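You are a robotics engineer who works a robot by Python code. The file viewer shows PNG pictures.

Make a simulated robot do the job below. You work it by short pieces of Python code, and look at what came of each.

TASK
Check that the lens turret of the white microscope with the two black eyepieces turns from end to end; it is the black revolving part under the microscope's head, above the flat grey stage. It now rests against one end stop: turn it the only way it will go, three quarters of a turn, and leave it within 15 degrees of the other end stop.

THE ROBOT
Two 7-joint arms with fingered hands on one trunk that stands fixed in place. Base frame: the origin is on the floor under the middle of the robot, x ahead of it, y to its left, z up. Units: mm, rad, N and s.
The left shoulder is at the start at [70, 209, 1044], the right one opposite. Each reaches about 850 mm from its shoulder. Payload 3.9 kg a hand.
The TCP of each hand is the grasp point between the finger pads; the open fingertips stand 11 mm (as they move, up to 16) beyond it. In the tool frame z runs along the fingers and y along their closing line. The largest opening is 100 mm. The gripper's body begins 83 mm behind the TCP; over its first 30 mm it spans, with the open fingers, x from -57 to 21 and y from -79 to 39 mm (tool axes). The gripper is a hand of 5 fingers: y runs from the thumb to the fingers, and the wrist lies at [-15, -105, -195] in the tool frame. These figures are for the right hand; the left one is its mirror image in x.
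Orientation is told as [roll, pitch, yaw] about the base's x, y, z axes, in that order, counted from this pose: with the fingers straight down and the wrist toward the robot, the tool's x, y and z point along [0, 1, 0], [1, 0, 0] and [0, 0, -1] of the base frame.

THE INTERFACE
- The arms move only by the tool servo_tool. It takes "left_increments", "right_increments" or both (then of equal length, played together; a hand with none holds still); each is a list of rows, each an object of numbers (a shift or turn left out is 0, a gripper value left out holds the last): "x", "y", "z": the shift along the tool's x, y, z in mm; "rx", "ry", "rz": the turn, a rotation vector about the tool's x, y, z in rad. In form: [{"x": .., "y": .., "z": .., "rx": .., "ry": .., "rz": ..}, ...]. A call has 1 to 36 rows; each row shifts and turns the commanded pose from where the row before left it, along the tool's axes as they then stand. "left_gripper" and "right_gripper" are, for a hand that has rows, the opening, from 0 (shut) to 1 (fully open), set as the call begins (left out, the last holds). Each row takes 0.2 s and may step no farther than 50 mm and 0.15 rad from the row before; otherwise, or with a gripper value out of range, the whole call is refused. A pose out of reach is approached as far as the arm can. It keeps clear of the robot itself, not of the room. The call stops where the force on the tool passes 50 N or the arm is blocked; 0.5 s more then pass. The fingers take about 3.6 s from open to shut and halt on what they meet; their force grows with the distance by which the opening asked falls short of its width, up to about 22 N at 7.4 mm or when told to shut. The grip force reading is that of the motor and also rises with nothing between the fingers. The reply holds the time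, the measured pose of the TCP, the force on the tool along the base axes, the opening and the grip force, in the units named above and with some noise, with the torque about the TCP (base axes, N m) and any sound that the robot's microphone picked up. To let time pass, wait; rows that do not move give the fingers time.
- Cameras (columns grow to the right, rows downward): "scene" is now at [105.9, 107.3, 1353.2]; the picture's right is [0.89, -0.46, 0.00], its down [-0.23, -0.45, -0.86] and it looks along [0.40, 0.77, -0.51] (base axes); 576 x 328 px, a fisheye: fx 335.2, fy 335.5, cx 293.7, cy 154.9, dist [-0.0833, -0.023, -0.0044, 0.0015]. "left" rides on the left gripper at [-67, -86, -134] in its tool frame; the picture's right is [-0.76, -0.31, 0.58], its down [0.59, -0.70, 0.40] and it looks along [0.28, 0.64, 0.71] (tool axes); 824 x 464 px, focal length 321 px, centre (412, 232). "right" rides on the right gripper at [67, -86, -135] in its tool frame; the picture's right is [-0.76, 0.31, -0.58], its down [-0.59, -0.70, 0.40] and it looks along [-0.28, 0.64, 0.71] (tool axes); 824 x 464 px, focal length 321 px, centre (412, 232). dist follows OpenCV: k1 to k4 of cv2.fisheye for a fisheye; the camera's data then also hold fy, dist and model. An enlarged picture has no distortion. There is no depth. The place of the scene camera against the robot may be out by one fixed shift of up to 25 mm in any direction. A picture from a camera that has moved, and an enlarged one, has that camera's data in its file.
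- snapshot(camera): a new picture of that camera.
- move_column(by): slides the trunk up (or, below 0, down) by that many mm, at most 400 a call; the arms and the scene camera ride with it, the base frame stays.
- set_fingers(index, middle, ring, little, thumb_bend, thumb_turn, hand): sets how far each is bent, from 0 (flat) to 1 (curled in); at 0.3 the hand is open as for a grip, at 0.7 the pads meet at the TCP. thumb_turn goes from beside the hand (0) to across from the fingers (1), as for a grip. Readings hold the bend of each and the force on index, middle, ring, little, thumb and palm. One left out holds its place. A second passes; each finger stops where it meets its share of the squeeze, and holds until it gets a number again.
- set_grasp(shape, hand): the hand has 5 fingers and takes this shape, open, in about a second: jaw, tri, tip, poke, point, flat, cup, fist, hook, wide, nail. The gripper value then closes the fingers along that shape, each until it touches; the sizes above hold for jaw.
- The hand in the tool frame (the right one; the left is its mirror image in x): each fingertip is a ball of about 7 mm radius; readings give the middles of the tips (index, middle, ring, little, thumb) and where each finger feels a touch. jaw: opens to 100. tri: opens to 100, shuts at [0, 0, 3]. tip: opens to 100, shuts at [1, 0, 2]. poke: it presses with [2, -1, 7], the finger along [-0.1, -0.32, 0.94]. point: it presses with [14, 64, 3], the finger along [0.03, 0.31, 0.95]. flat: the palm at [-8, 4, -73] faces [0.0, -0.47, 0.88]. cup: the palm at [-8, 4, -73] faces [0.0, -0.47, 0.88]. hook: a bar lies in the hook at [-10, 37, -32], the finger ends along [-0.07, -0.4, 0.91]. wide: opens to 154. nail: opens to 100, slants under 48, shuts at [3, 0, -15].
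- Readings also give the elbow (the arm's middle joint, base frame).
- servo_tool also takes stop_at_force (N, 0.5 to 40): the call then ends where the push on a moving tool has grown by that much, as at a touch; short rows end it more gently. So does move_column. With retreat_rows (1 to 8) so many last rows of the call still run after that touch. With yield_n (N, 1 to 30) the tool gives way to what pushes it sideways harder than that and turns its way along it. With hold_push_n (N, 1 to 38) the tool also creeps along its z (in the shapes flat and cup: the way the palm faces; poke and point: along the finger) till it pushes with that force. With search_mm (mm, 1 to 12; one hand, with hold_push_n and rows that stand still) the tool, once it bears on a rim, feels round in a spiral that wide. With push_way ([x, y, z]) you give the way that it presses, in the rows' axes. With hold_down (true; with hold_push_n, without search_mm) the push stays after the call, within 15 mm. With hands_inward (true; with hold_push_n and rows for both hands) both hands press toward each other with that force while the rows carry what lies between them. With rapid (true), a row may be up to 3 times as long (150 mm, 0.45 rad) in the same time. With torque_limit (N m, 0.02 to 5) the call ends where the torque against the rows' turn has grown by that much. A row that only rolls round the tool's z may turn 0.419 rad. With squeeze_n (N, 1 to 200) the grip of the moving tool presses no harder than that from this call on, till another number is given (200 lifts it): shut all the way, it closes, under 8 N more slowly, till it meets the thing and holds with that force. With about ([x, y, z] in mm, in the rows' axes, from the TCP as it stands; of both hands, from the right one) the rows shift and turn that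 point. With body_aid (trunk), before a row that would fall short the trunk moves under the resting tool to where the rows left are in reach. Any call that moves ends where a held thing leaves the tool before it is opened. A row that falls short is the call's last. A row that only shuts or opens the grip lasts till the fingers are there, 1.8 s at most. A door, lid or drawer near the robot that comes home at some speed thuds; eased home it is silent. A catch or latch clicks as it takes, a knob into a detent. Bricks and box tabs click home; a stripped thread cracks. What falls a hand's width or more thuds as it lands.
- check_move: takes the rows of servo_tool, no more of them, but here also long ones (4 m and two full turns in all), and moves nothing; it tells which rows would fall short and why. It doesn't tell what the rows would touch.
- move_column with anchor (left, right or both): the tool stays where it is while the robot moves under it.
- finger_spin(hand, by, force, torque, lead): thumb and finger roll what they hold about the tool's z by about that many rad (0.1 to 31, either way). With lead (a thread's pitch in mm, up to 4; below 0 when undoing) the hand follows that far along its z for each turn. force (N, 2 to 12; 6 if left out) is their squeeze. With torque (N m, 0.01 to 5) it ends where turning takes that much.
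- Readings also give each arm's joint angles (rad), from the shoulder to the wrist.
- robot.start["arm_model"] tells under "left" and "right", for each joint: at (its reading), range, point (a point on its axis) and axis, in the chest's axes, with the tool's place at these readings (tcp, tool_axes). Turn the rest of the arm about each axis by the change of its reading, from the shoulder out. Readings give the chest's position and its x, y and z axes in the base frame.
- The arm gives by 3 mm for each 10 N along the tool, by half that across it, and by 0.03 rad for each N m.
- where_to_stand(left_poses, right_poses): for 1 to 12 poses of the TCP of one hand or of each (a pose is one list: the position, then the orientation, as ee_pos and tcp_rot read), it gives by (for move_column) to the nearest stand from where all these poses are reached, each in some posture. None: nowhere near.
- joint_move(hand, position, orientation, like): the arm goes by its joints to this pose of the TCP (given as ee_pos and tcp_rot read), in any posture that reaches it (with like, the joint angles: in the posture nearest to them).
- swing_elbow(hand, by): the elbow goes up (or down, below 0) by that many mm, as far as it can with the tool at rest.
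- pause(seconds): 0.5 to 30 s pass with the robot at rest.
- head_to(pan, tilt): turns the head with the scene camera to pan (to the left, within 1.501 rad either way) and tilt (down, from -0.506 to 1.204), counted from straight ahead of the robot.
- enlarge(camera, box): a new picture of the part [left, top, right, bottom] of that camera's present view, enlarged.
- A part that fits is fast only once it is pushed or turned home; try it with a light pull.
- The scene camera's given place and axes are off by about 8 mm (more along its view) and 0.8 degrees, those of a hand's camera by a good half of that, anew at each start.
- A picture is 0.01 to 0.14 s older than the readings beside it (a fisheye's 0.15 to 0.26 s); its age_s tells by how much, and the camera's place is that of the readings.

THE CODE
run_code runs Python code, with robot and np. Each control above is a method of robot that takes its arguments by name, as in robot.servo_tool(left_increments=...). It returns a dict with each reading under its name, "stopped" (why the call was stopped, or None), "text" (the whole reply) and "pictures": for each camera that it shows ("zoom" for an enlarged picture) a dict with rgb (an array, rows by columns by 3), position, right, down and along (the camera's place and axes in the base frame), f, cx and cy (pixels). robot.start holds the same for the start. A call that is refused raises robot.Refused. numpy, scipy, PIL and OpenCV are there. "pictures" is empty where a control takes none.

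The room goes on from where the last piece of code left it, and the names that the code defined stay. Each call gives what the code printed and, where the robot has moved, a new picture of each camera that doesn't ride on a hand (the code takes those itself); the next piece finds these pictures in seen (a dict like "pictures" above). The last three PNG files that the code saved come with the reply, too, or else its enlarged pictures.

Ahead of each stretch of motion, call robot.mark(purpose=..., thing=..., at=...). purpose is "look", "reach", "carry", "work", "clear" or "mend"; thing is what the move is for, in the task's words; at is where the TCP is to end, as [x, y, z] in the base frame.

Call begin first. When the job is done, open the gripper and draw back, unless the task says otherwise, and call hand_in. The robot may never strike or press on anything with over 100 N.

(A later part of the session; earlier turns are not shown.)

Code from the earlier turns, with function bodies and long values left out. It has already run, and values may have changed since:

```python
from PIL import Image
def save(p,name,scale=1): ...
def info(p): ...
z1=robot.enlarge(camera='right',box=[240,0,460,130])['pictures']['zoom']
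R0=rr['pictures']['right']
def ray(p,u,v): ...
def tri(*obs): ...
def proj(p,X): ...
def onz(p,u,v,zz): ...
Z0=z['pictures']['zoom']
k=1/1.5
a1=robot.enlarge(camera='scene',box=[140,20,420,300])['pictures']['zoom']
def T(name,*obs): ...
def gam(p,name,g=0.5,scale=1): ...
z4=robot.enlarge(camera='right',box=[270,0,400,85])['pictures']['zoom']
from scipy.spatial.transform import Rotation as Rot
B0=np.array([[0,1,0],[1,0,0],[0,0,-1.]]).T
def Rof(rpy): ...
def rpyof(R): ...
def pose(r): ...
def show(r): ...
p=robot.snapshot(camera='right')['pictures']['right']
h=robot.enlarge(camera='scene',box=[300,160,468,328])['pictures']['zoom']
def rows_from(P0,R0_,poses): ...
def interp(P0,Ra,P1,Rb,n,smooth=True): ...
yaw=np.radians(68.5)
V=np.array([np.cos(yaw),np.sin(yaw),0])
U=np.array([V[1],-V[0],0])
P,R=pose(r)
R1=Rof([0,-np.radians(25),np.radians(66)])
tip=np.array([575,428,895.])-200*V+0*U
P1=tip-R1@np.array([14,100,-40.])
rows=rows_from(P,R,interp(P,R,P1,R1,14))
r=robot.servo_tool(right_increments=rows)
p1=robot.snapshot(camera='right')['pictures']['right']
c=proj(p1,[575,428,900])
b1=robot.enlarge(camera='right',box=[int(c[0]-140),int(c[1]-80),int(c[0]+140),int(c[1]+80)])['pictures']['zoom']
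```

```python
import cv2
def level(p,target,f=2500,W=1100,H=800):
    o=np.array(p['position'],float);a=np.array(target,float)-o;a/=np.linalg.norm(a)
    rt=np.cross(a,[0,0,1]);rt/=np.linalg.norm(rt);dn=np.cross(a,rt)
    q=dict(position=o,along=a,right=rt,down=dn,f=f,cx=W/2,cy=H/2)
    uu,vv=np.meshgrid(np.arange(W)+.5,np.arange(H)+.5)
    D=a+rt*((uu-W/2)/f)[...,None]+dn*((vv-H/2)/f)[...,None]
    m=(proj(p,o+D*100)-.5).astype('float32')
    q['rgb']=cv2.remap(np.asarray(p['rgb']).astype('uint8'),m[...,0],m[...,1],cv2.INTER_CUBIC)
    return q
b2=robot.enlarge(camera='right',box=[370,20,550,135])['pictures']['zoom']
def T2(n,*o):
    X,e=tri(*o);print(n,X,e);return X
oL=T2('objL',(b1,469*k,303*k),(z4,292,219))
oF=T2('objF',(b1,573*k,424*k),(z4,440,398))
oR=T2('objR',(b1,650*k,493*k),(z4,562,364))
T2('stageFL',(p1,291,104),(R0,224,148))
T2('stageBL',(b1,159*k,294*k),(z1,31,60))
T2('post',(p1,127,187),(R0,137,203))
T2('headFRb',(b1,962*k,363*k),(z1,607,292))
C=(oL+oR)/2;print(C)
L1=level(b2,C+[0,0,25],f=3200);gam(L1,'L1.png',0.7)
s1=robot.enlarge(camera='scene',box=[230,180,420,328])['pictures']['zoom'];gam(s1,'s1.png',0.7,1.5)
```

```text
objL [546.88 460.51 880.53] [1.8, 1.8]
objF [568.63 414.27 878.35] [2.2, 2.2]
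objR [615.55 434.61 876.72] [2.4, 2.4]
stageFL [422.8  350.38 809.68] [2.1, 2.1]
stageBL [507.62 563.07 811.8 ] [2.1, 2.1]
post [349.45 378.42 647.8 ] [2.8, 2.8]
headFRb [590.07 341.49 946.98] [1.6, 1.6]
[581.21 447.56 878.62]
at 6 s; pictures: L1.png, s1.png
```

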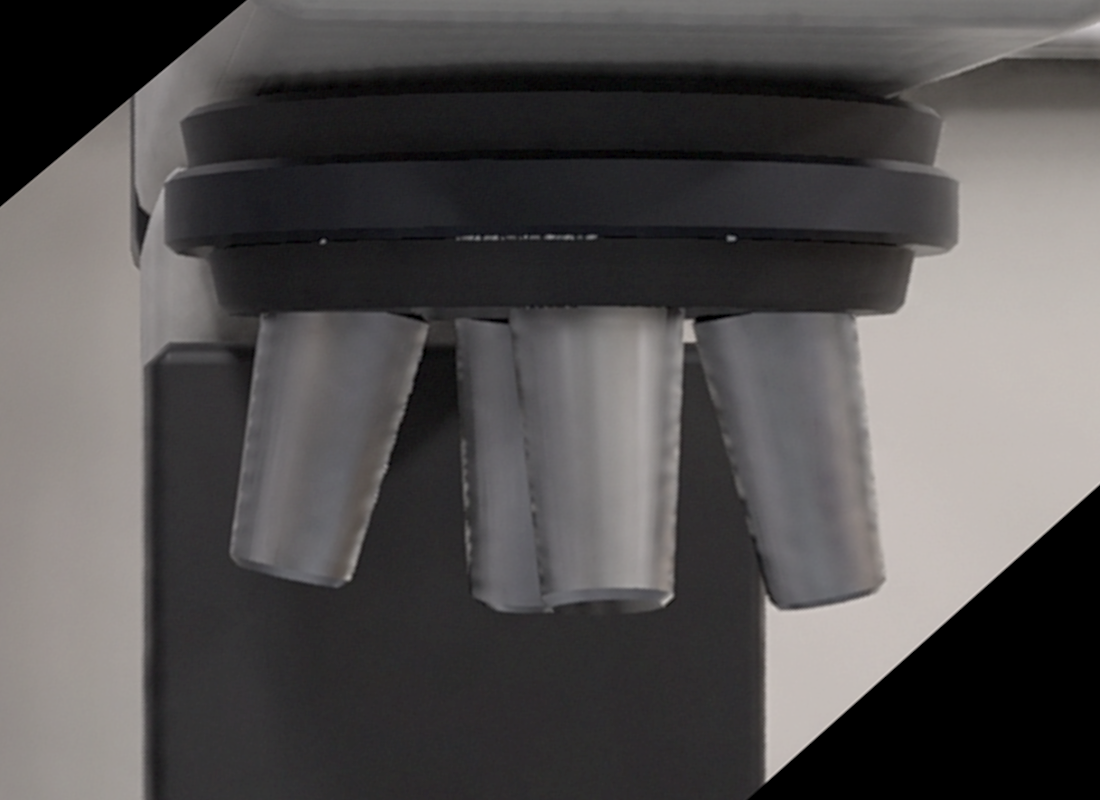

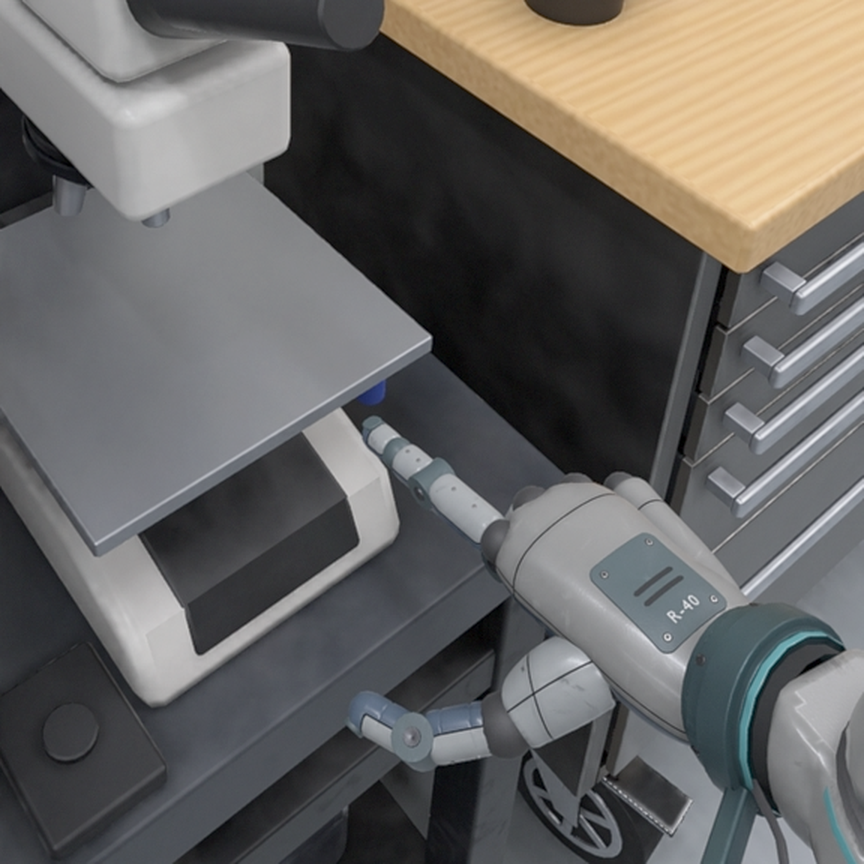

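```python
from PIL import ImageDraw
from scipy.optimize import least_squares
P,R=pose(r);TIP=np.array(r['right_fingertips'][0]);tipW=P+R@TIP
pose1=(P.copy(),R.copy());pose0=pose(robot.start)
print('tip',tipW,proj(b1,tipW)*1.5,proj(s1,tipW)*1.5)
# hand's back profile on plane x_tool=0
for u,v in [(470,144),(490,144),(525,157),(560,160),(600,172),(660,197),(720,217),(780,242),(820,272)]:
    o,d=ray(p1,u,v);ot=R.T@(o-P);dt=R.T@d
    for x0 in (12,0):
        X=ot+dt*(x0-ot[0])/dt[0];W=P+R@X-tipW;print((u,v),x0,X,'fwd %.0f up %.0f'%(W@V,W[2]),end=' | ')
    print()
for u,v in [(490,386),(520,379),(465,352)]:
    o,d=ray(p1,u,v);ot=R.T@(o-P);dt=R.T@d
    X=ot+dt*(-8-ot[0])/dt[0];W=P+R@X-tipW;print('curl',X,'fwd %.0f up %.0f'%(W@V,W[2]))
b3=robot.enlarge(camera='right',box=[420,100,600,210])['pictures']['zoom']
L2=level(b3,tipW,f=2200);im=Image.fromarray((((L2['rgb']/255.)**0.7)*255).astype('uint8'));d=ImageDraw.Draw(im)
rad=7*2200/np.linalg.norm(tipW-L2['position']);d.ellipse([550-rad,400-rad,550+rad,400+rad],outline='red');im.save('L2.png')
```

```text
tip [502.23 239.83 881.87] [683.65 618.75] [347.83 408.68]
(470, 144) 12 [ 12.   102.27 -30.43] fwd 8 up 6 | (470, 144) 0 [  0.   143.41  -7.44] fwd 55 up 2 | 
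(490, 144) 12 [ 12.    76.85 -52.98] fwd -24 up 15 | (490, 144) 0 [  0.   112.42 -34.93] fwd 15 up 14 | 
(525, 157) 12 [ 12.    35.75 -80.38] fwd -73 up 23 | (525, 157) 0 [  0.    62.3  -68.35] fwd -44 up 23 | 
(560, 160) 12 [ 12.    17.42 -96.51] fwd -96 up 30 | (560, 160) 0 [  0.    39.95 -88.01] fwd -73 up 32 | 
(600, 172) 12 [  12.     -0.88 -108.88] fwd -118 up 34 | (600, 172) 0 [   0.     17.64 -103.09] fwd -99 up 36 | 
(660, 197) 12 [  12.    -20.36 -120.26] fwd -141 up 36 | (660, 197) 0 [   0.     -6.12 -116.97] fwd -127 up 39 | 
(720, 217) 12 [  12.    -31.38 -127.62] fwd -154 up 38 | (720, 217) 0 [   0.    -19.55 -125.95] fwd -143 up 41 | 
(780, 242) 12 [  12.    -39.89 -132.45] fwd -163 up 39 | (780, 242) 0 [   0.    -29.94 -131.83] fwd -155 up 42 | 
(820, 272) 12 [  12.    -46.18 -134.21] fwd -170 up 38 | (820, 272) 0 [   0.    -37.6  -133.98] fwd -162 up 41 | 
curl [ -8.   -47.62 -59.5 ] fwd -141 up -31
curl [ -8.   -46.25 -70.71] fwd -144 up -20
curl [ -8.   -34.35 -44.56] fwd -123 up -39
at 6 s; pictures: L2.png
```

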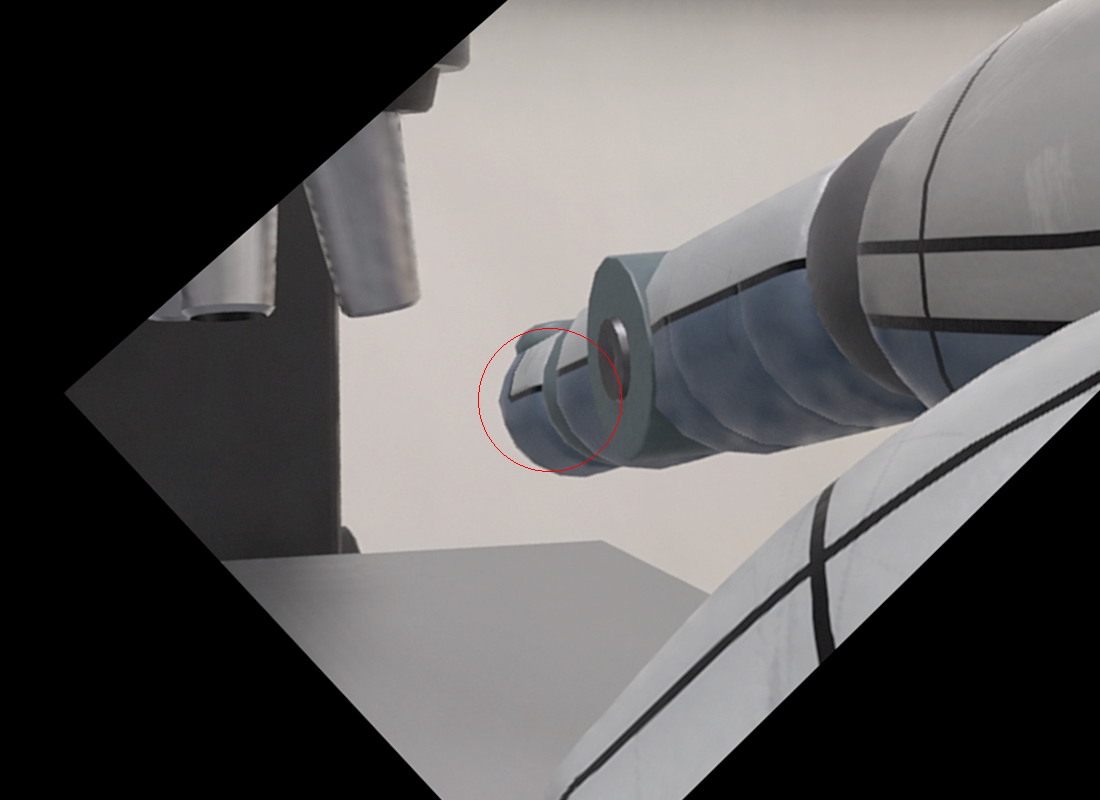

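```python
def corr(p,Rt,x):
    q=dict(p);M=Rot.from_rotvec(Rt@x[3:6]).as_matrix()
    q['position']=np.array(p['position'])+Rt@x[:3]
    for kk in ('right','down','along'): q[kk]=M@np.array(p[kk])
    return q
Ra,Rb=pose0[1],pose1[1]
OBS={'oL':[(b1,Rb,469*k,303*k),(z4,Ra,292,219)],
'oF':[(b1,Rb,573*k,424*k),(z4,Ra,440,398)],
'oR':[(b1,Rb,650*k,493*k),(z4,Ra,562,364)],
'sFL':[(p1,Rb,291,104),(R0,Ra,224,148)],
'sBL':[(b1,Rb,159*k,294*k),(z1,Ra,31,60)],
'sBR':[(L2,Rb,600,540),(z1,Ra,518,288)],
'post':[(p1,Rb,127,187),(R0,Ra,137,203)]}
def BA(OBS):
    names=list(OBS);X0=np.concatenate([tri(*[(p,u,v) for p,_,u,v in OBS[n]])[0] for n in names])
    def res(x):
        e=[x[:3]/3,x[3:6]/0.006]
        for i,n in enumerate(names):
            X=x[6+3*i:9+3*i]
            for p,Rt,u,v in OBS[n]: e.append((proj(corr(p,Rt,x),X)-[u,v])/p['f']/0.002)
        e.append((proj(corr(L2,Rb,x),tipW)-[571,403])/L2['f']/0.003)
        return np.concatenate(e)
    s=least_squares(res,np.r_[np.zeros(6),X0],x_scale=np.r_[1,1,1,.002,.002,.002,np.ones(len(X0))])
    print('mount',s.x[:3],np.degrees(s.x[3:6]),'cost',s.cost)
    out={n:s.x[6+3*i:9+3*i] for i,n in enumerate(names)}
    for n in out: print(n,out[n])
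    return s.x[:6],out
mx,pts=BA(OBS)
C=(pts['oL']+pts['oR'])/2;print('C',C,np.linalg.norm(pts['oL']-pts['oR'])/2)
dv=pts['sBL']-pts['sFL'];print('yaw',np.degrees(np.arctan2(dv[1],dv[0])))
ZT=891.
def tp(u,v,yawd,zt=None,pitch=27):
    Rr=Rof([0,-np.radians(pitch),np.radians(yawd)]);t=np.array([C[0],C[1],zt or ZT])+u*U+v*V
    return t-Rr@TIP,Rr
for nm,a in dict(entry=(-23,-28,62),ccw_end=(37,-3,62),ccw_end68=(37,0,68),ccw135=(37,15,78),ccw2=(-52,-8,48),cw_entry=(23,-28,68),cw_end=(-37,15,52)).items():
    q=tp(*a);w=q[0]+q[1]@[-15,-105,-195]
    print(nm,np.linalg.norm(w-[70,-209,1044]),robot.check_move(right_increments=rows_from(P,R,[q]))['text'].split('\n')[0])
```

```text
mount [1.9  4.81 4.61] [-0.73  0.12  0.51] cost 7.806316074318453
oL [550.04 461.39 884.35]
oF [571.78 416.34 881.49]
oR [618.77 436.55 880.14]
sFL [426.72 353.58 813.11]
sBL [511.64 561.81 818.24]
sBR [716.8  484.94 817.42]
post [355.39 380.82 657.12]
C [584.41 448.97 882.24] 36.59745961082856
yaw 67.81248507947338
entry 569.8520339509819 every row is in reach
ccw_end 616.8718725209059 every row is in reach
ccw_end68 632.7030588573684 right hand would fall short: row 1 (row 1: joint 2 at its end (1 is at the shoulder); short by 18.0 mm and 0.0 rad; no clear posture reaches the last pose from here; with body_aid the robot looks for a place from which the rows are in reach)
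ccw135 673.8889208015768 right hand would fall short: row 1 (row 1: joint 2 at its end (1 is at the shoulder); short by 49.0 mm and 0.035 rad; no clear posture reaches the last pose from here; with body_aid the robot looks for a place from which the rows are in reach)
ccw2 569.3430960145823 every row is in reach
cw_entry 601.789124339024 every row is in reach
cw_end 595.4610933804083 right hand would fall short: row 1 (row 1: joint 2 at its end (1 is at the shoulder); short by 11.0 mm and 0.017 rad; no clear posture reaches the last pose from here; it does with the tool turned by [0.209, -0.157, 0.0] rad about the base axes; with body_aid the robot looks for a place from which the rows are in reach)
at 6 s; pictures: scene
```

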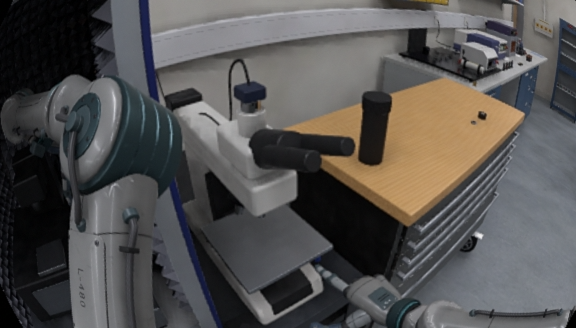

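```python
ZT=893.;C=np.array([583.,448.,881.])
cmd=(P1.copy(),R1.copy())
goal=tp(-27,-64,62)
rows=rows_from(*cmd,interp(*cmd,*goal,12))
robot.mark(purpose='reach',thing='lens turret',at=[float(x) for x in goal[0]])
r=robot.servo_tool(right_increments=rows);show(r);cmd=goal
def tipuv(r):
    P,R=pose(r);t=P+R@np.array(r['right_fingertips'][0]);d=t-C
    return np.array([d@U,d@V,t[2]])
print(goal[0],rpyof(goal[1]),tipuv(r))
def look(r,name='L',f=2000,tgt=None):
    p=robot.snapshot(camera='right')['pictures']['right']
    tgt=np.array([C[0],C[1],903.]) if tgt is None else tgt
    c=proj(p,tgt);s=min(170,320.6*115/np.linalg.norm(tgt-p['position'])*1.3)
    t=max(0,int(c[1]-s*0.62))
    b=robot.enlarge(camera='right',box=[int(c[0]-s),t,int(c[0]+s),int(c[1]+s*0.62)])['pictures']['zoom']
    L=level(b,tgt,f=f);gam(L,name+'.png',0.7);save(p,'r.png')
    return p,b,L,pose(r)
v2=look(r)
```

```text
t: 8.8
right_ee_pos: [512.9, 332.3, 824.2]
right_tcp_rot: [-0.001, -0.472, 1.085]
right_force: [0.6, -0.2, -0.1]
right_ft_torque: [-0.01, -0.01, 0.01]
right_grip_width: 91.7
right_finger_force: 0.0
right_shape: fingers
right_bend: [0.0, 1.0, 1.0, 0.99, 0.44, 0.31]
right_finger forces: [0.0, 0.0, 0.0, 0.1, 0.1, 0.0]
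right_fingertips: [[12.3, 92.4, -28.9], [-8.8, -19.0, -44.4], [-23.0, -22.5, -52.7], [-33.8, -20.0, -53.4], [75.5, 7.5, -37.8]]
right_joint angles: [1.758, -0.171, 1.094, 1.304, 0.442, 0.284, -1.702]
right_elbow: [347.6, -135.1, 1082.1]
right joints allow a turn about the tool's z of: [1.222, -0.873]
chest position: [-1.3, 0.6, 1042.7]
[512.79 331.47 825.3 ] [ 0.   -0.47  1.08] [-27.44 -63.24 891.94]
at 9 s; pictures: scene, L.png, r.png
```

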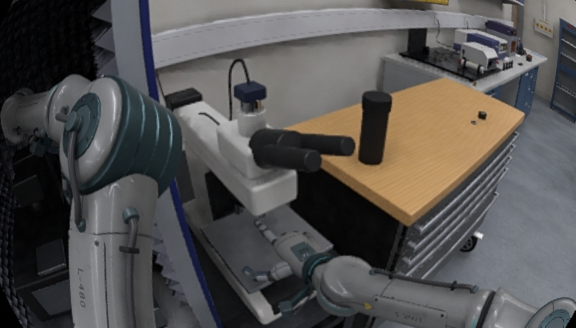

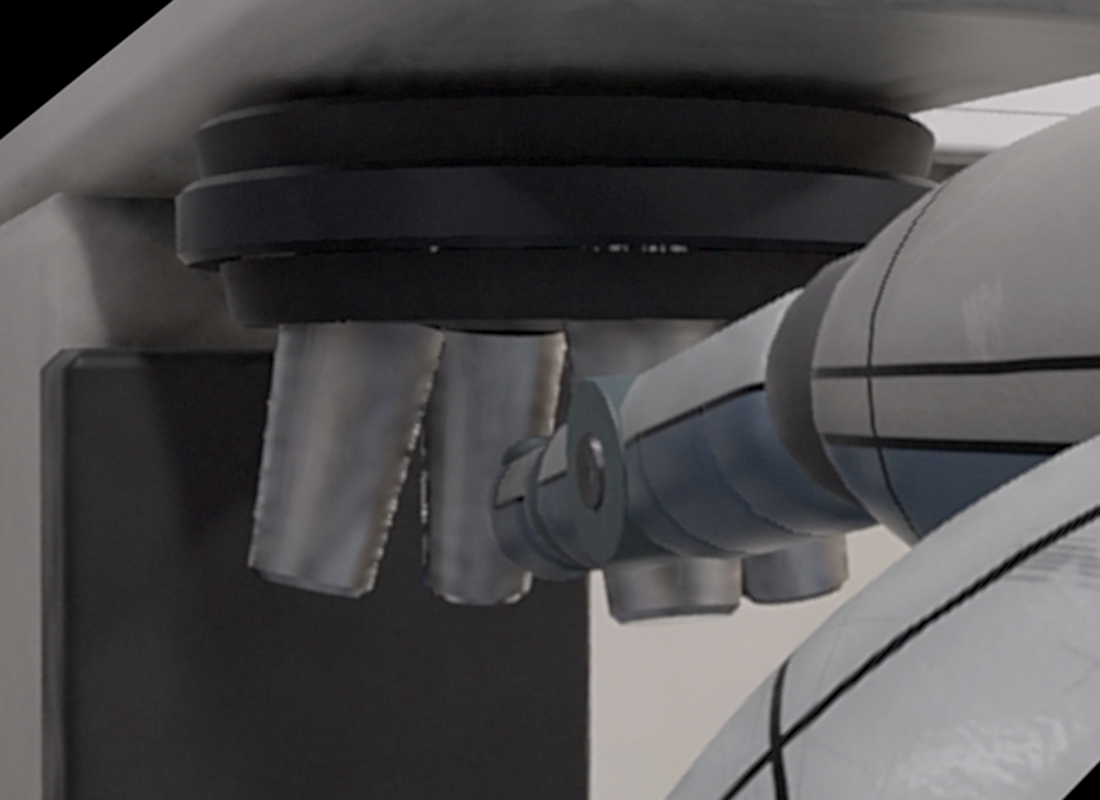

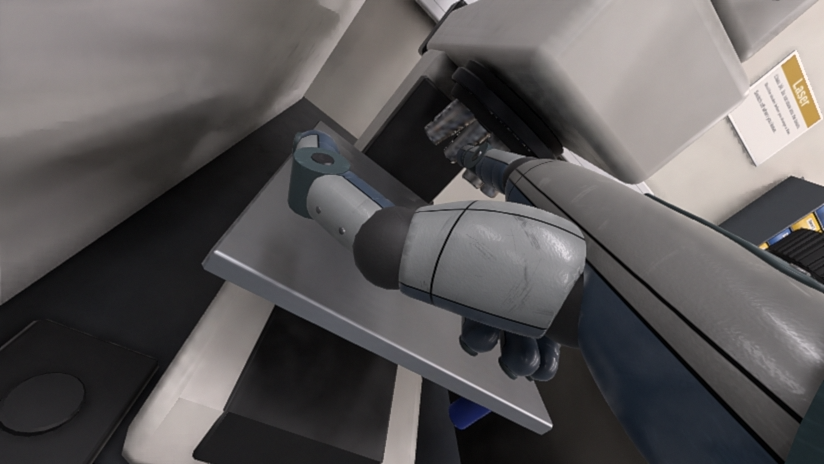

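```python
p2,b_2,LL2,(P2,R2)=v2
OBS['oL']=[(L1,Rb,289,573),(z4,Ra,292,219),(LL2,R2,306,583)]
OBS['oF']=[(L1,Rb,607,602),(z4,Ra,440,401),(LL2,R2,674,614)]
OBS['oR']=[(L1,Rb,828,598),(z4,Ra,562,364),(LL2,R2,796,595)]
OBS['sFL'].append((p2,R2,212,250))
OBS['sFR']=[(p2,R2,553,426),(R0,Ra,393,190)]
OBS['sBL'].append((p2,R2,318,121))
mx,pts=BA(OBS)
Cn=(pts['oL']+pts['oR'])/2;print('C',Cn,np.linalg.norm(pts['oL']-pts['oR'])/2)
dv=pts['sBL']-pts['sFL'];print('yaw',np.degrees(np.arctan2(dv[1],dv[0])))
# ring by silhouettes
def ringfit(L,Rt,ul,ur,vv):
    q=corr(L,Rt,mx);o,a=ray(q,ul,vv);_,b=ray(q,ur,vv);return o[:2],a[:2]/np.linalg.norm(a[:2]),b[:2]/np.linalg.norm(b[:2])
S=[ringfit(L1,Rb,181,942,122),ringfit(LL2,R2,196,934,138)]
cr=lambda a,b:a[0]*b[1]-a[1]*b[0]
s=least_squares(lambda x:[abs(cr(d,x[:2]-o))-x[2] for o,a,b in S for d in (a,b)],[583,448,50]);print('upper disc',s.x,s.fun)
q=corr(LL2,R2,mx)
for nm,(u,v,dist) in dict(discbot=(560,320,46),ringbot=(560,247,53),top=(560,93,51)).items():
    o,d=ray(q,u,v);t=(np.linalg.norm(Cn[:2]-o[:2])-dist)/np.linalg.norm(d[:2]);print(nm,o+d*t)
s2=robot.enlarge(camera='scene',box=[205,180,335,310])['pictures']['zoom'];gam(s2,'s2.png',0.7,1.5)
```

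```text
mount [-0.3  10.59  4.91] [0.01 0.15 0.07] cost 30.962376357959137
oL [549.05 461.63 880.31]
oF [569.29 415.38 878.49]
oR [616.8  436.86 875.74]
sFL [427.15 350.99 813.28]
sBL [509.7  561.44 813.3 ]
sBR [710.5  481.81 815.34]
post [356.12 379.45 656.88]
sFR [629.91 272.77 812.64]
C [582.93 449.24 878.02] 36.142787476671955
yaw 68.58246746470333
upper disc [583.14 449.31  49.49] [ 0.2   0.11 -0.19 -0.11]
discbot [550.98 416.14 913.02]
ringbot [546.2  411.03 920.82]
top [547.6  412.45 937.93]
at 9 s; pictures: s2.png
```

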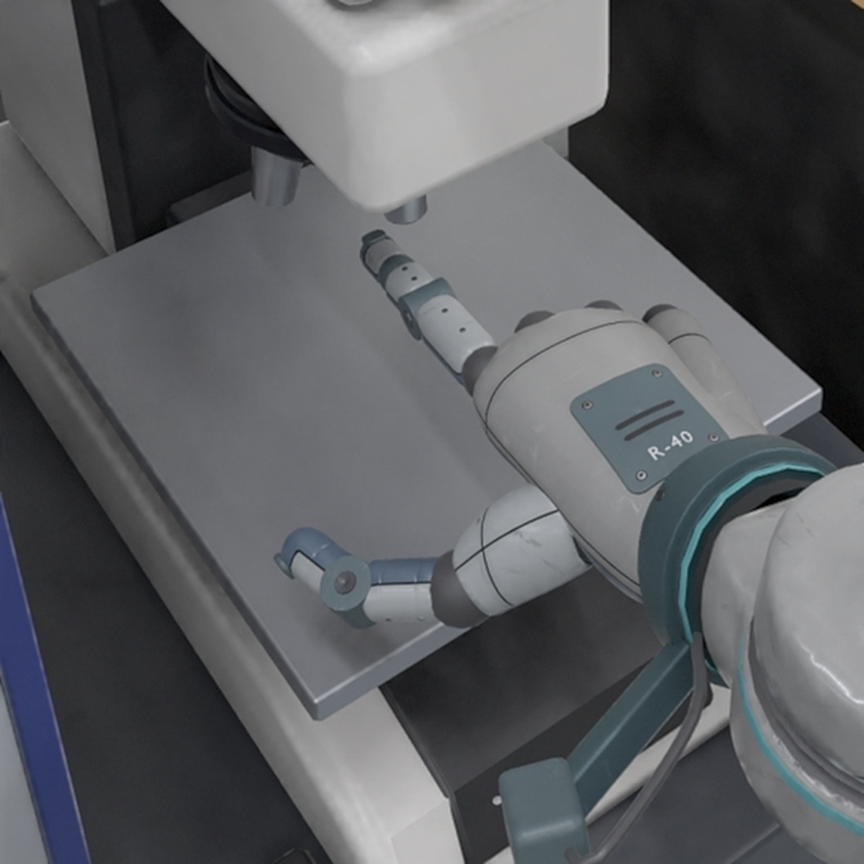

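```python
C=np.array([583.,449.3,878.]);ZT=890.
def arc(phi,rho,yawd): 
    a=np.radians(phi);return tp(rho*np.sin(a),-rho*np.cos(a),yawd)
ps=interp(*cmd,*tp(-23.5,-36,62),7,False)+[tp(-22.5,-32.5,62),tp(-20.5,-30.5,62)]+[arc(a,35.5,62) for a in np.arange(-31,0,3.5)]
rows=rows_from(*cmd,ps)
robot.mark(purpose='work',thing='lens turret',at=[float(x) for x in ps[-1][0]])
r=robot.servo_tool(right_increments=rows,stop_at_force=4);show(r);print(r['stopped'],tipuv(r))
v3=look(r)
def sc(name='s.png'):
    s=robot.enlarge(camera='scene',box=[205,180,335,310])['pictures']['zoom'];gam(s,name,0.7,1.5);return s
s3=sc()
```

```text
t: 12.5
right_ee_pos: [536.8, 358.1, 822.4]
right_tcp_rot: [-0.008, -0.476, 1.098]
right_force: [-4.8, 2.9, 1.4]
right_ft_torque: [-0.12, -0.35, 0.34]
right_grip_width: 91.7
right_finger_force: 2.7
right_shape: fingers
right_bend: [0.02, 1.0, 1.0, 0.99, 0.44, 0.27]
right_finger forces: [5.0, 0.1, 0.1, 0.0, 0.0, 0.0]
right_fingertips: [[10.4, 89.7, -24.1], [-8.8, -19.0, -44.4], [-23.0, -22.5, -52.7], [-33.8, -20.0, -53.4], [76.2, 9.0, -39.4]]
right_touch: [[5.3, 90.5, -25.0], -, -, -, -]
right_joint angles: [1.763, -0.318, 0.997, 1.073, 0.581, 0.136, -1.665]
right_elbow: [334.4, -95.5, 1079.0]
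right joints allow a turn about the tool's z of: [0.873, -0.349]
chest position: [-0.9, 0.4, 1043.1]
stopped in row 16 (right hand): the force on the tool changed by as much as was asked; the commanded pose now lies on the row's line, as far along as the tool got
stopped in row 16 (right hand): the force on the tool changed by as much as was asked; the commanded pose now lies on the row's line, as far along as the tool got [-13.41 -32.36 884.85]
at 13 s; pictures: scene, L.png, r.png, s.png
```

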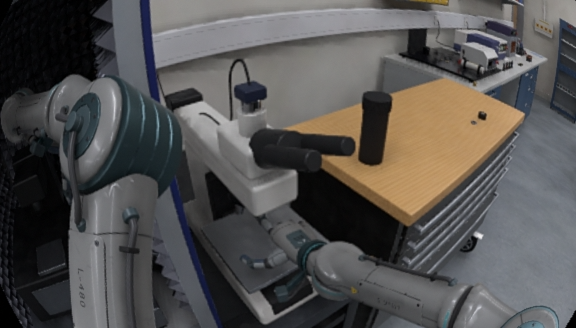

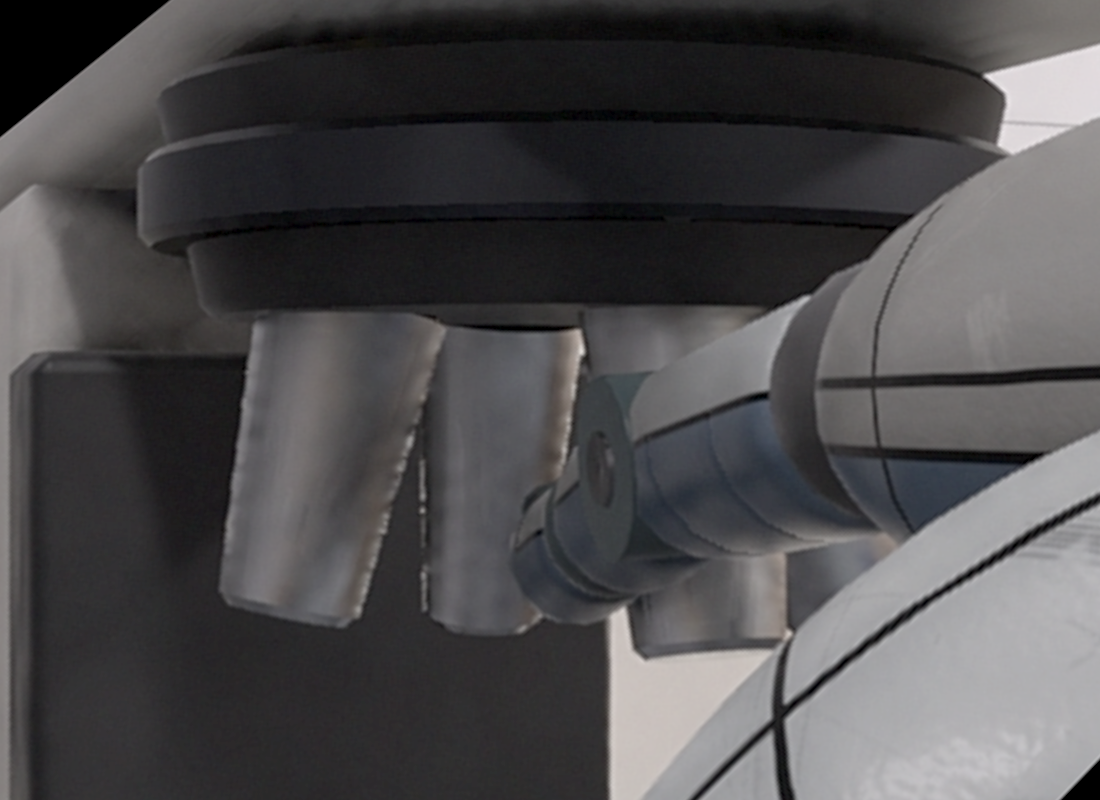

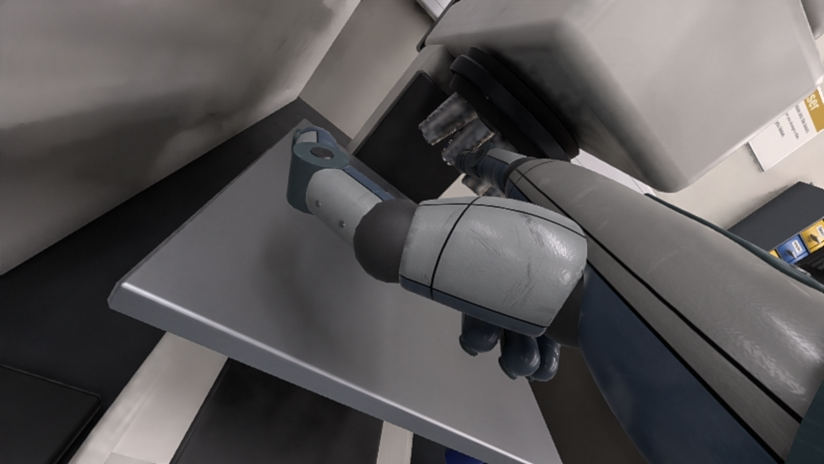

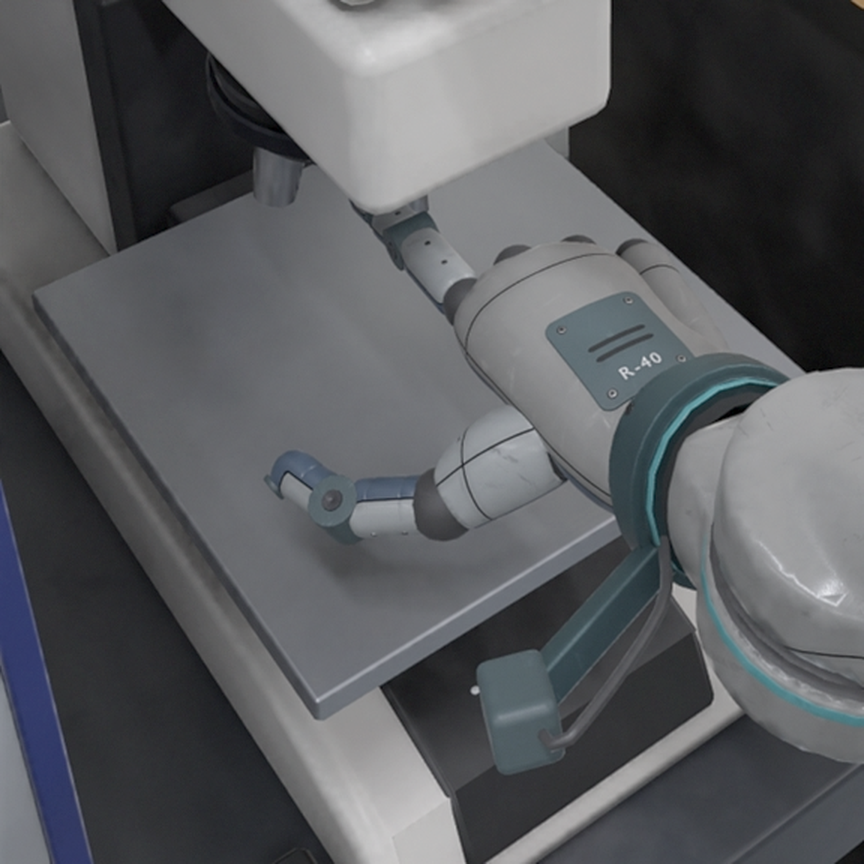

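```python
def cmd_after(r,cmd0,ps):
    import re
    if not r['stopped']: return ps[-1]
    i=int(re.search(r'row (\d+)',r['stopped']).group(1))-1
    a=cmd0 if i==0 else ps[i-1];b=ps[i];P,_=pose(r);d=b[0]-a[0]
    s=(P-a[0])@d/max(d@d,1e-9);print('frac',s);s=np.clip(s,0,1)
    return (a[0]+d*s,a[1]@Rot.from_rotvec(Rot.from_matrix(a[1].T@b[1]).as_rotvec()*s).as_matrix())
cmd=cmd_after(r,cmd,ps);print(cmd[0],pose(r)[0])
def uvof(q):
    t=q[0]+q[1]@TIP;d=t-C;return np.array([d@U,d@V,t[2]])
print(uvof(cmd))
pre=[tp(-20,-40,62),tp(-12,-54,62),tp(14,-54,62),tp(22,-32,62)]
for ye in (45,50,55,60,65,70):
    phis=np.arange(30,-116,-10)
    ps_=pre+[arc(a,36,np.interp(a,[-110,0],[ye,62])) for a in phis]
    c=robot.check_move(right_increments=rows_from(*cmd,ps_));print(ye,c['text'].split('\n')[0])
print(list(enumerate(phis,5)))
```

```text
frac -2.826754873925577
[541.01 353.34 822.3 ] [536.8 358.1 822.4]
[ -8.29 -34.52 890.  ]
45 right hand would fall short: row 18, 19 (row 18: joint 2 at its end (1 is at the shoulder); short by 6.0 mm and 0.035 rad; no clear posture reaches the last pose from here; it does with the tool turned by [0.244, -0.017, 0.087] rad about the base axes; with body_aid the robot looks for a place from which the rows are in reach)
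50 right hand would fall short: row 18, 19 (row 18: joint 2 at its end (1 is at the shoulder); short by 4.0 mm and 0.017 rad; no clear posture reaches the last pose from here; it does with the tool turned by [0.244, 0.0, 0.087] rad about the base axes; with body_aid the robot looks for a place from which the rows are in reach)
55 right hand would fall short: row 19 (row 19: joint 2 at its end (1 is at the shoulder); short by 6.0 mm and 0.017 rad; no clear posture reaches the last pose from here; it does with the tool turned by [0.209, -0.157, 0.0] rad about the base axes; with body_aid the robot looks for a place from which the rows are in reach)
60 right hand would fall short: row 19 (row 19: joint 2 at its end (1 is at the shoulder); short by 6.0 mm and 0.0 rad; the last pose is in reach with the trunk moved by -50.0 mm; with body_aid the robot looks for a place from which the rows are in reach)
65 right hand would fall short: row 19 (row 19: joint 2 at its end (1 is at the shoulder); short by 6.0 mm and 0.0 rad; the last pose is in reach with the trunk moved by -50.0 mm; with body_aid the robot looks for a place from which the rows are in reach)
70 right hand would fall short: row 16, 17, 18, 19 (row 16: joint 7 at its end (1 is at the shoulder); short by 3.0 mm and 0.0 rad; no clear posture reaches the last pose from here; with body_aid the robot looks for a place from which the rows are in reach)
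[(5, np.int64(30)), (6, np.int64(20)), (7, np.int64(10)), (8, np.int64(0)), (9, np.int64(-10)), (10, np.int64(-20)), (11, np.int64(-30)), (12, np.int64(-40)), (13, np.int64(-50)), (14, np.int64(-60)), (15, np.int64(-70)), (16, np.int64(-80)), (17, np.int64(-90)), (18, np.int64(-100)), (19, np.int64(-110))]
at 13 s; pictures: scene
```

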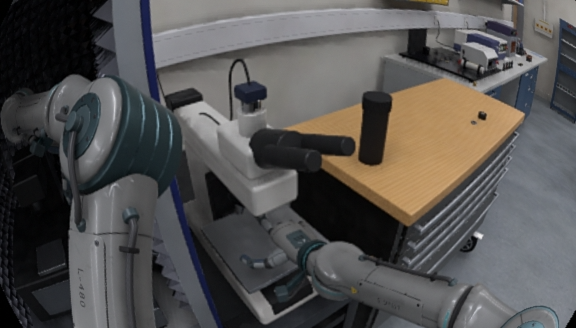

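```python
from scipy.interpolate import CubicSpline, PchipInterpolator
def path(way,n,smooth=False):
    w=np.array(way,float);s=np.r_[0,np.cumsum(np.linalg.norm(np.diff(w[:,:2],axis=0),axis=1))]
    f=CubicSpline(s,w[:,:2],bc_type='natural');g=PchipInterpolator(s,w[:,2]);t=np.arange(1,n+1)/n
    if smooth: t=0.5*t+0.5*t*t*(3-2*t)
    return [tp(*f(x*s[-1]),float(g(x*s[-1]))) for x in t]
ZT=891.
ps=path([(-8.3,-34.5,62),(-16,-39,62),(-16.5,-46,62),(-8,-54.5,62),(8,-56,62),(19,-52,62),(24,-44,62)],12)
robot.mark(purpose='reach',thing='lens turret',at=[float(x) for x in ps[-1][0]])
r=robot.servo_tool(right_increments=rows_from(*cmd,ps));show(r);cmd=ps[-1]
print(cmd[0],rpyof(cmd[1]),tipuv(r))
v4=look(r);s4=sc()
```

```text
t: 15.4
right_ee_pos: [564.2, 335.1, 822.0]
right_tcp_rot: [0.001, -0.471, 1.08]
right_force: [0.6, 0.9, -0.5]
right_ft_torque: [0.0, -0.03, 0.0]
right_grip_width: 91.5
right_finger_force: 0.2
right_shape: fingers
right_bend: [0.01, 1.0, 1.0, 0.99, 0.44, 0.31]
right_finger forces: [0.1, 0.0, 0.1, 0.0, 0.0, 0.0]
right_fingertips: [[11.3, 91.4, -27.3], [-8.8, -19.0, -44.4], [-23.0, -22.5, -52.7], [-33.8, -20.0, -53.4], [76.8, 7.3, -37.9]]
right_joint angles: [1.778, -0.29, 0.944, 1.04, 0.599, 0.052, -1.606]
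right_elbow: [338.1, -100.7, 1081.5]
right joints allow a turn about the tool's z of: [1.047, -0.524]
chest position: [0.5, 0.4, 1040.3]
[567.57 332.68 823.3 ] [ 0.   -0.47  1.08] [ 21.13 -43.25 887.81]
at 15 s; pictures: scene, L.png, r.png, s.png
```

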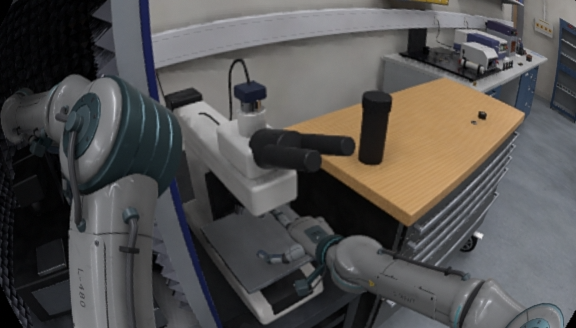

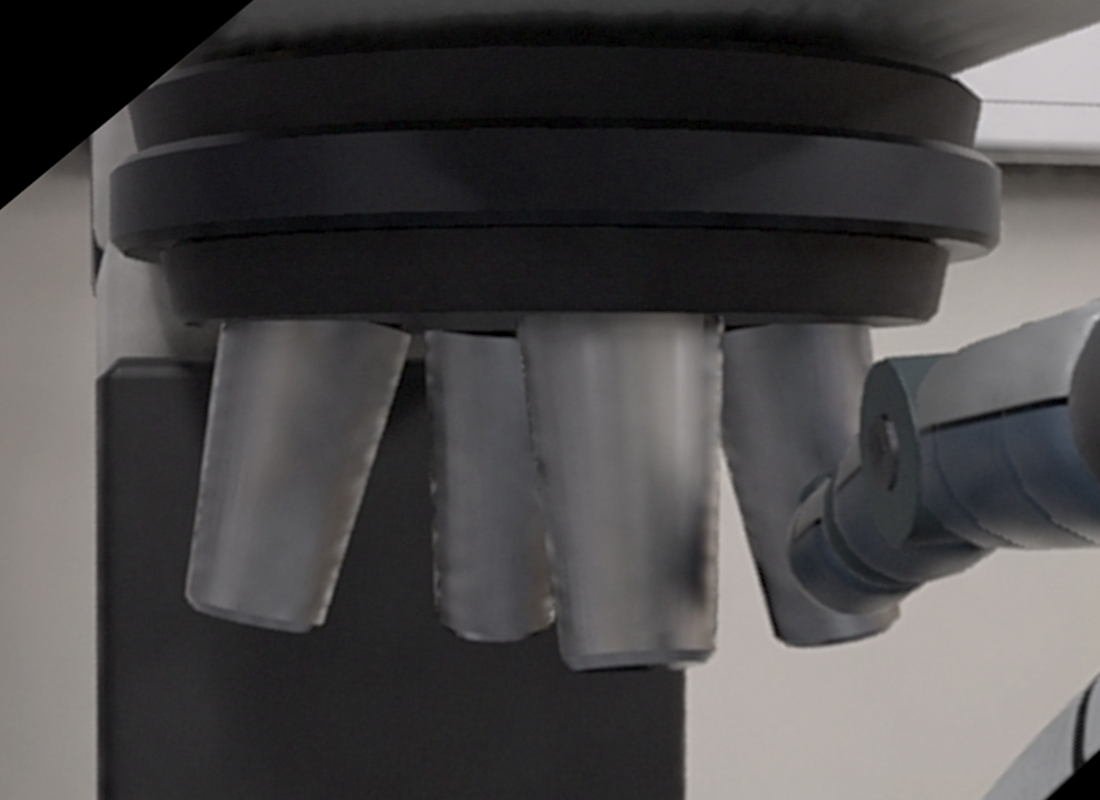

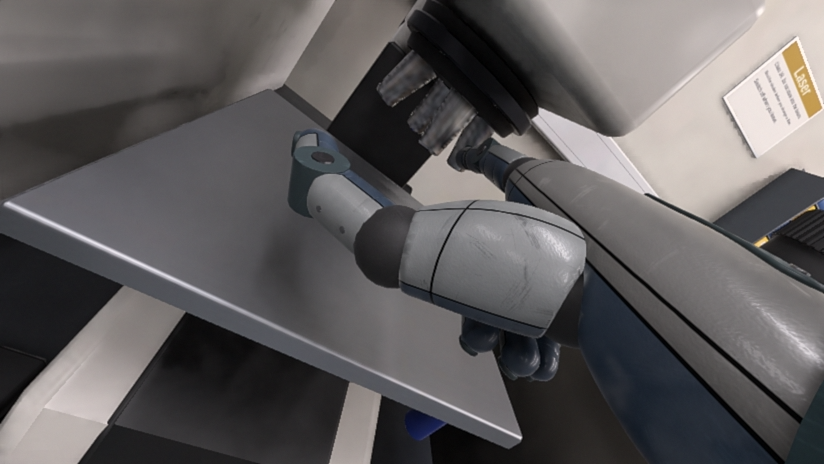

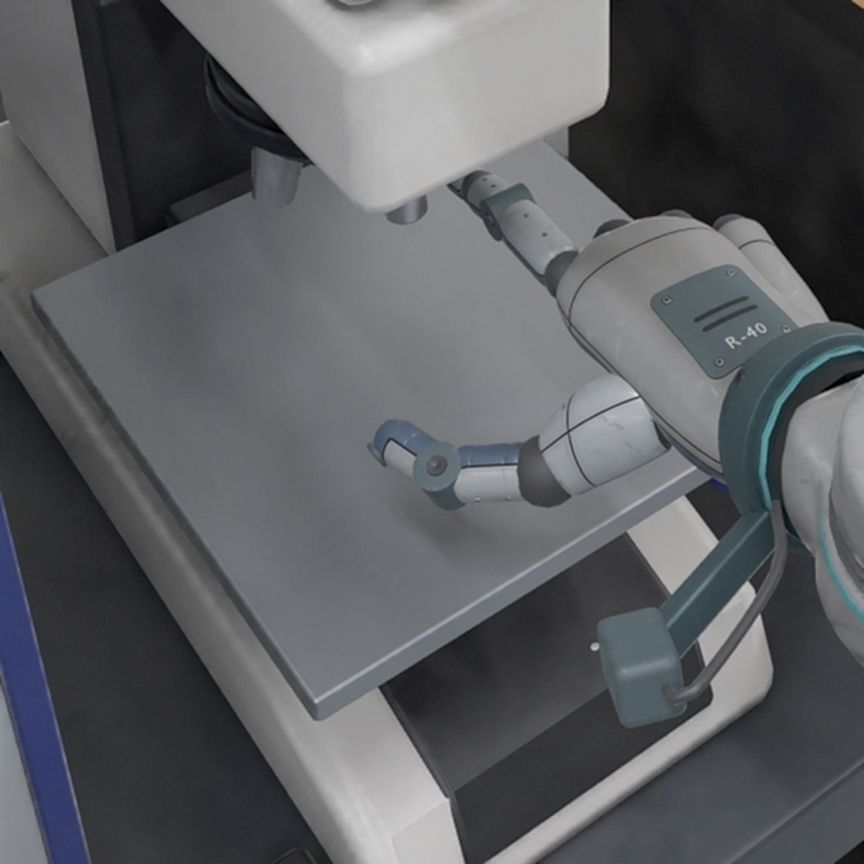

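```python
TIP=np.array([11.6,91.7,-27.8]);ZT=892.5
cmd=(pose(r)[0]+[0,-0.4,0.8],cmd[1]);print(uvof(cmd))
phis=np.linspace(29,-95,22)
ps=[tp(21,-39.5,62),tp(20.8,-36,62),tp(19.5,-33,62)]+[arc(a,np.interp(a,[-95,-30,30],[36.5,36,35.5]),np.interp(a,[-95,0],[58,62])) for a in phis]
rows=rows_from(*cmd,ps)
t=robot.check_move(right_increments=rows)['text'];print(t)
assert t.startswith('every')
robot.mark(purpose='work',thing='lens turret',at=[float(x) for x in ps[-1][0]])
r=robot.servo_tool(right_increments=rows,stop_at_force=5);show(r);print(r['stopped'],tipuv(r))
v5=look(r);s5=sc()
```

```text
[ 20.8  -43.56 889.2 ]
every row is in reach
right fingertips at the last pose, as now bent (base frame): [[552.0, 466.0, 893.0], [512.0, 364.0, 858.0], [520.0, 352.0, 864.0], [531.0, 347.0, 865.0], [453.0, 433.0, 864.0]]
t: 22.0
right_ee_pos: [522.7, 401.1, 826.6]
right_tcp_rot: [0.003, -0.479, 1.012]
right_force: [-2.0, 0.5, 1.0]
right_ft_torque: [0.0, -0.12, 0.1]
right_grip_width: 90.9
right_finger_force: 1.0
right_shape: fingers
right_bend: [0.0, 1.0, 1.0, 0.99, 0.44, 0.3]
right_finger forces: [1.4, 0.0, 0.0, 0.0, 0.0, 0.0]
right_fingertips: [[15.4, 94.1, -28.9], [-8.8, -19.0, -44.4], [-23.0, -22.5, -52.7], [-33.8, -20.0, -53.4], [76.8, 7.3, -37.9]]
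right_touch: [[11.1, 102.1, -28.7], -, -, -, -]
right_joint angles: [1.44, -0.377, 1.417, 0.918, 0.691, 0.466, -2.44]
right_elbow: [324.0, -74.3, 1004.7]
right joints allow a turn about the tool's z of: [0.175, 0.0]
chest position: [0.3, 0.4, 1040.7]
heard: click
None [-40.69   4.84 895.66]
at 22 s; pictures: scene, L.png, r.png, s.png
```

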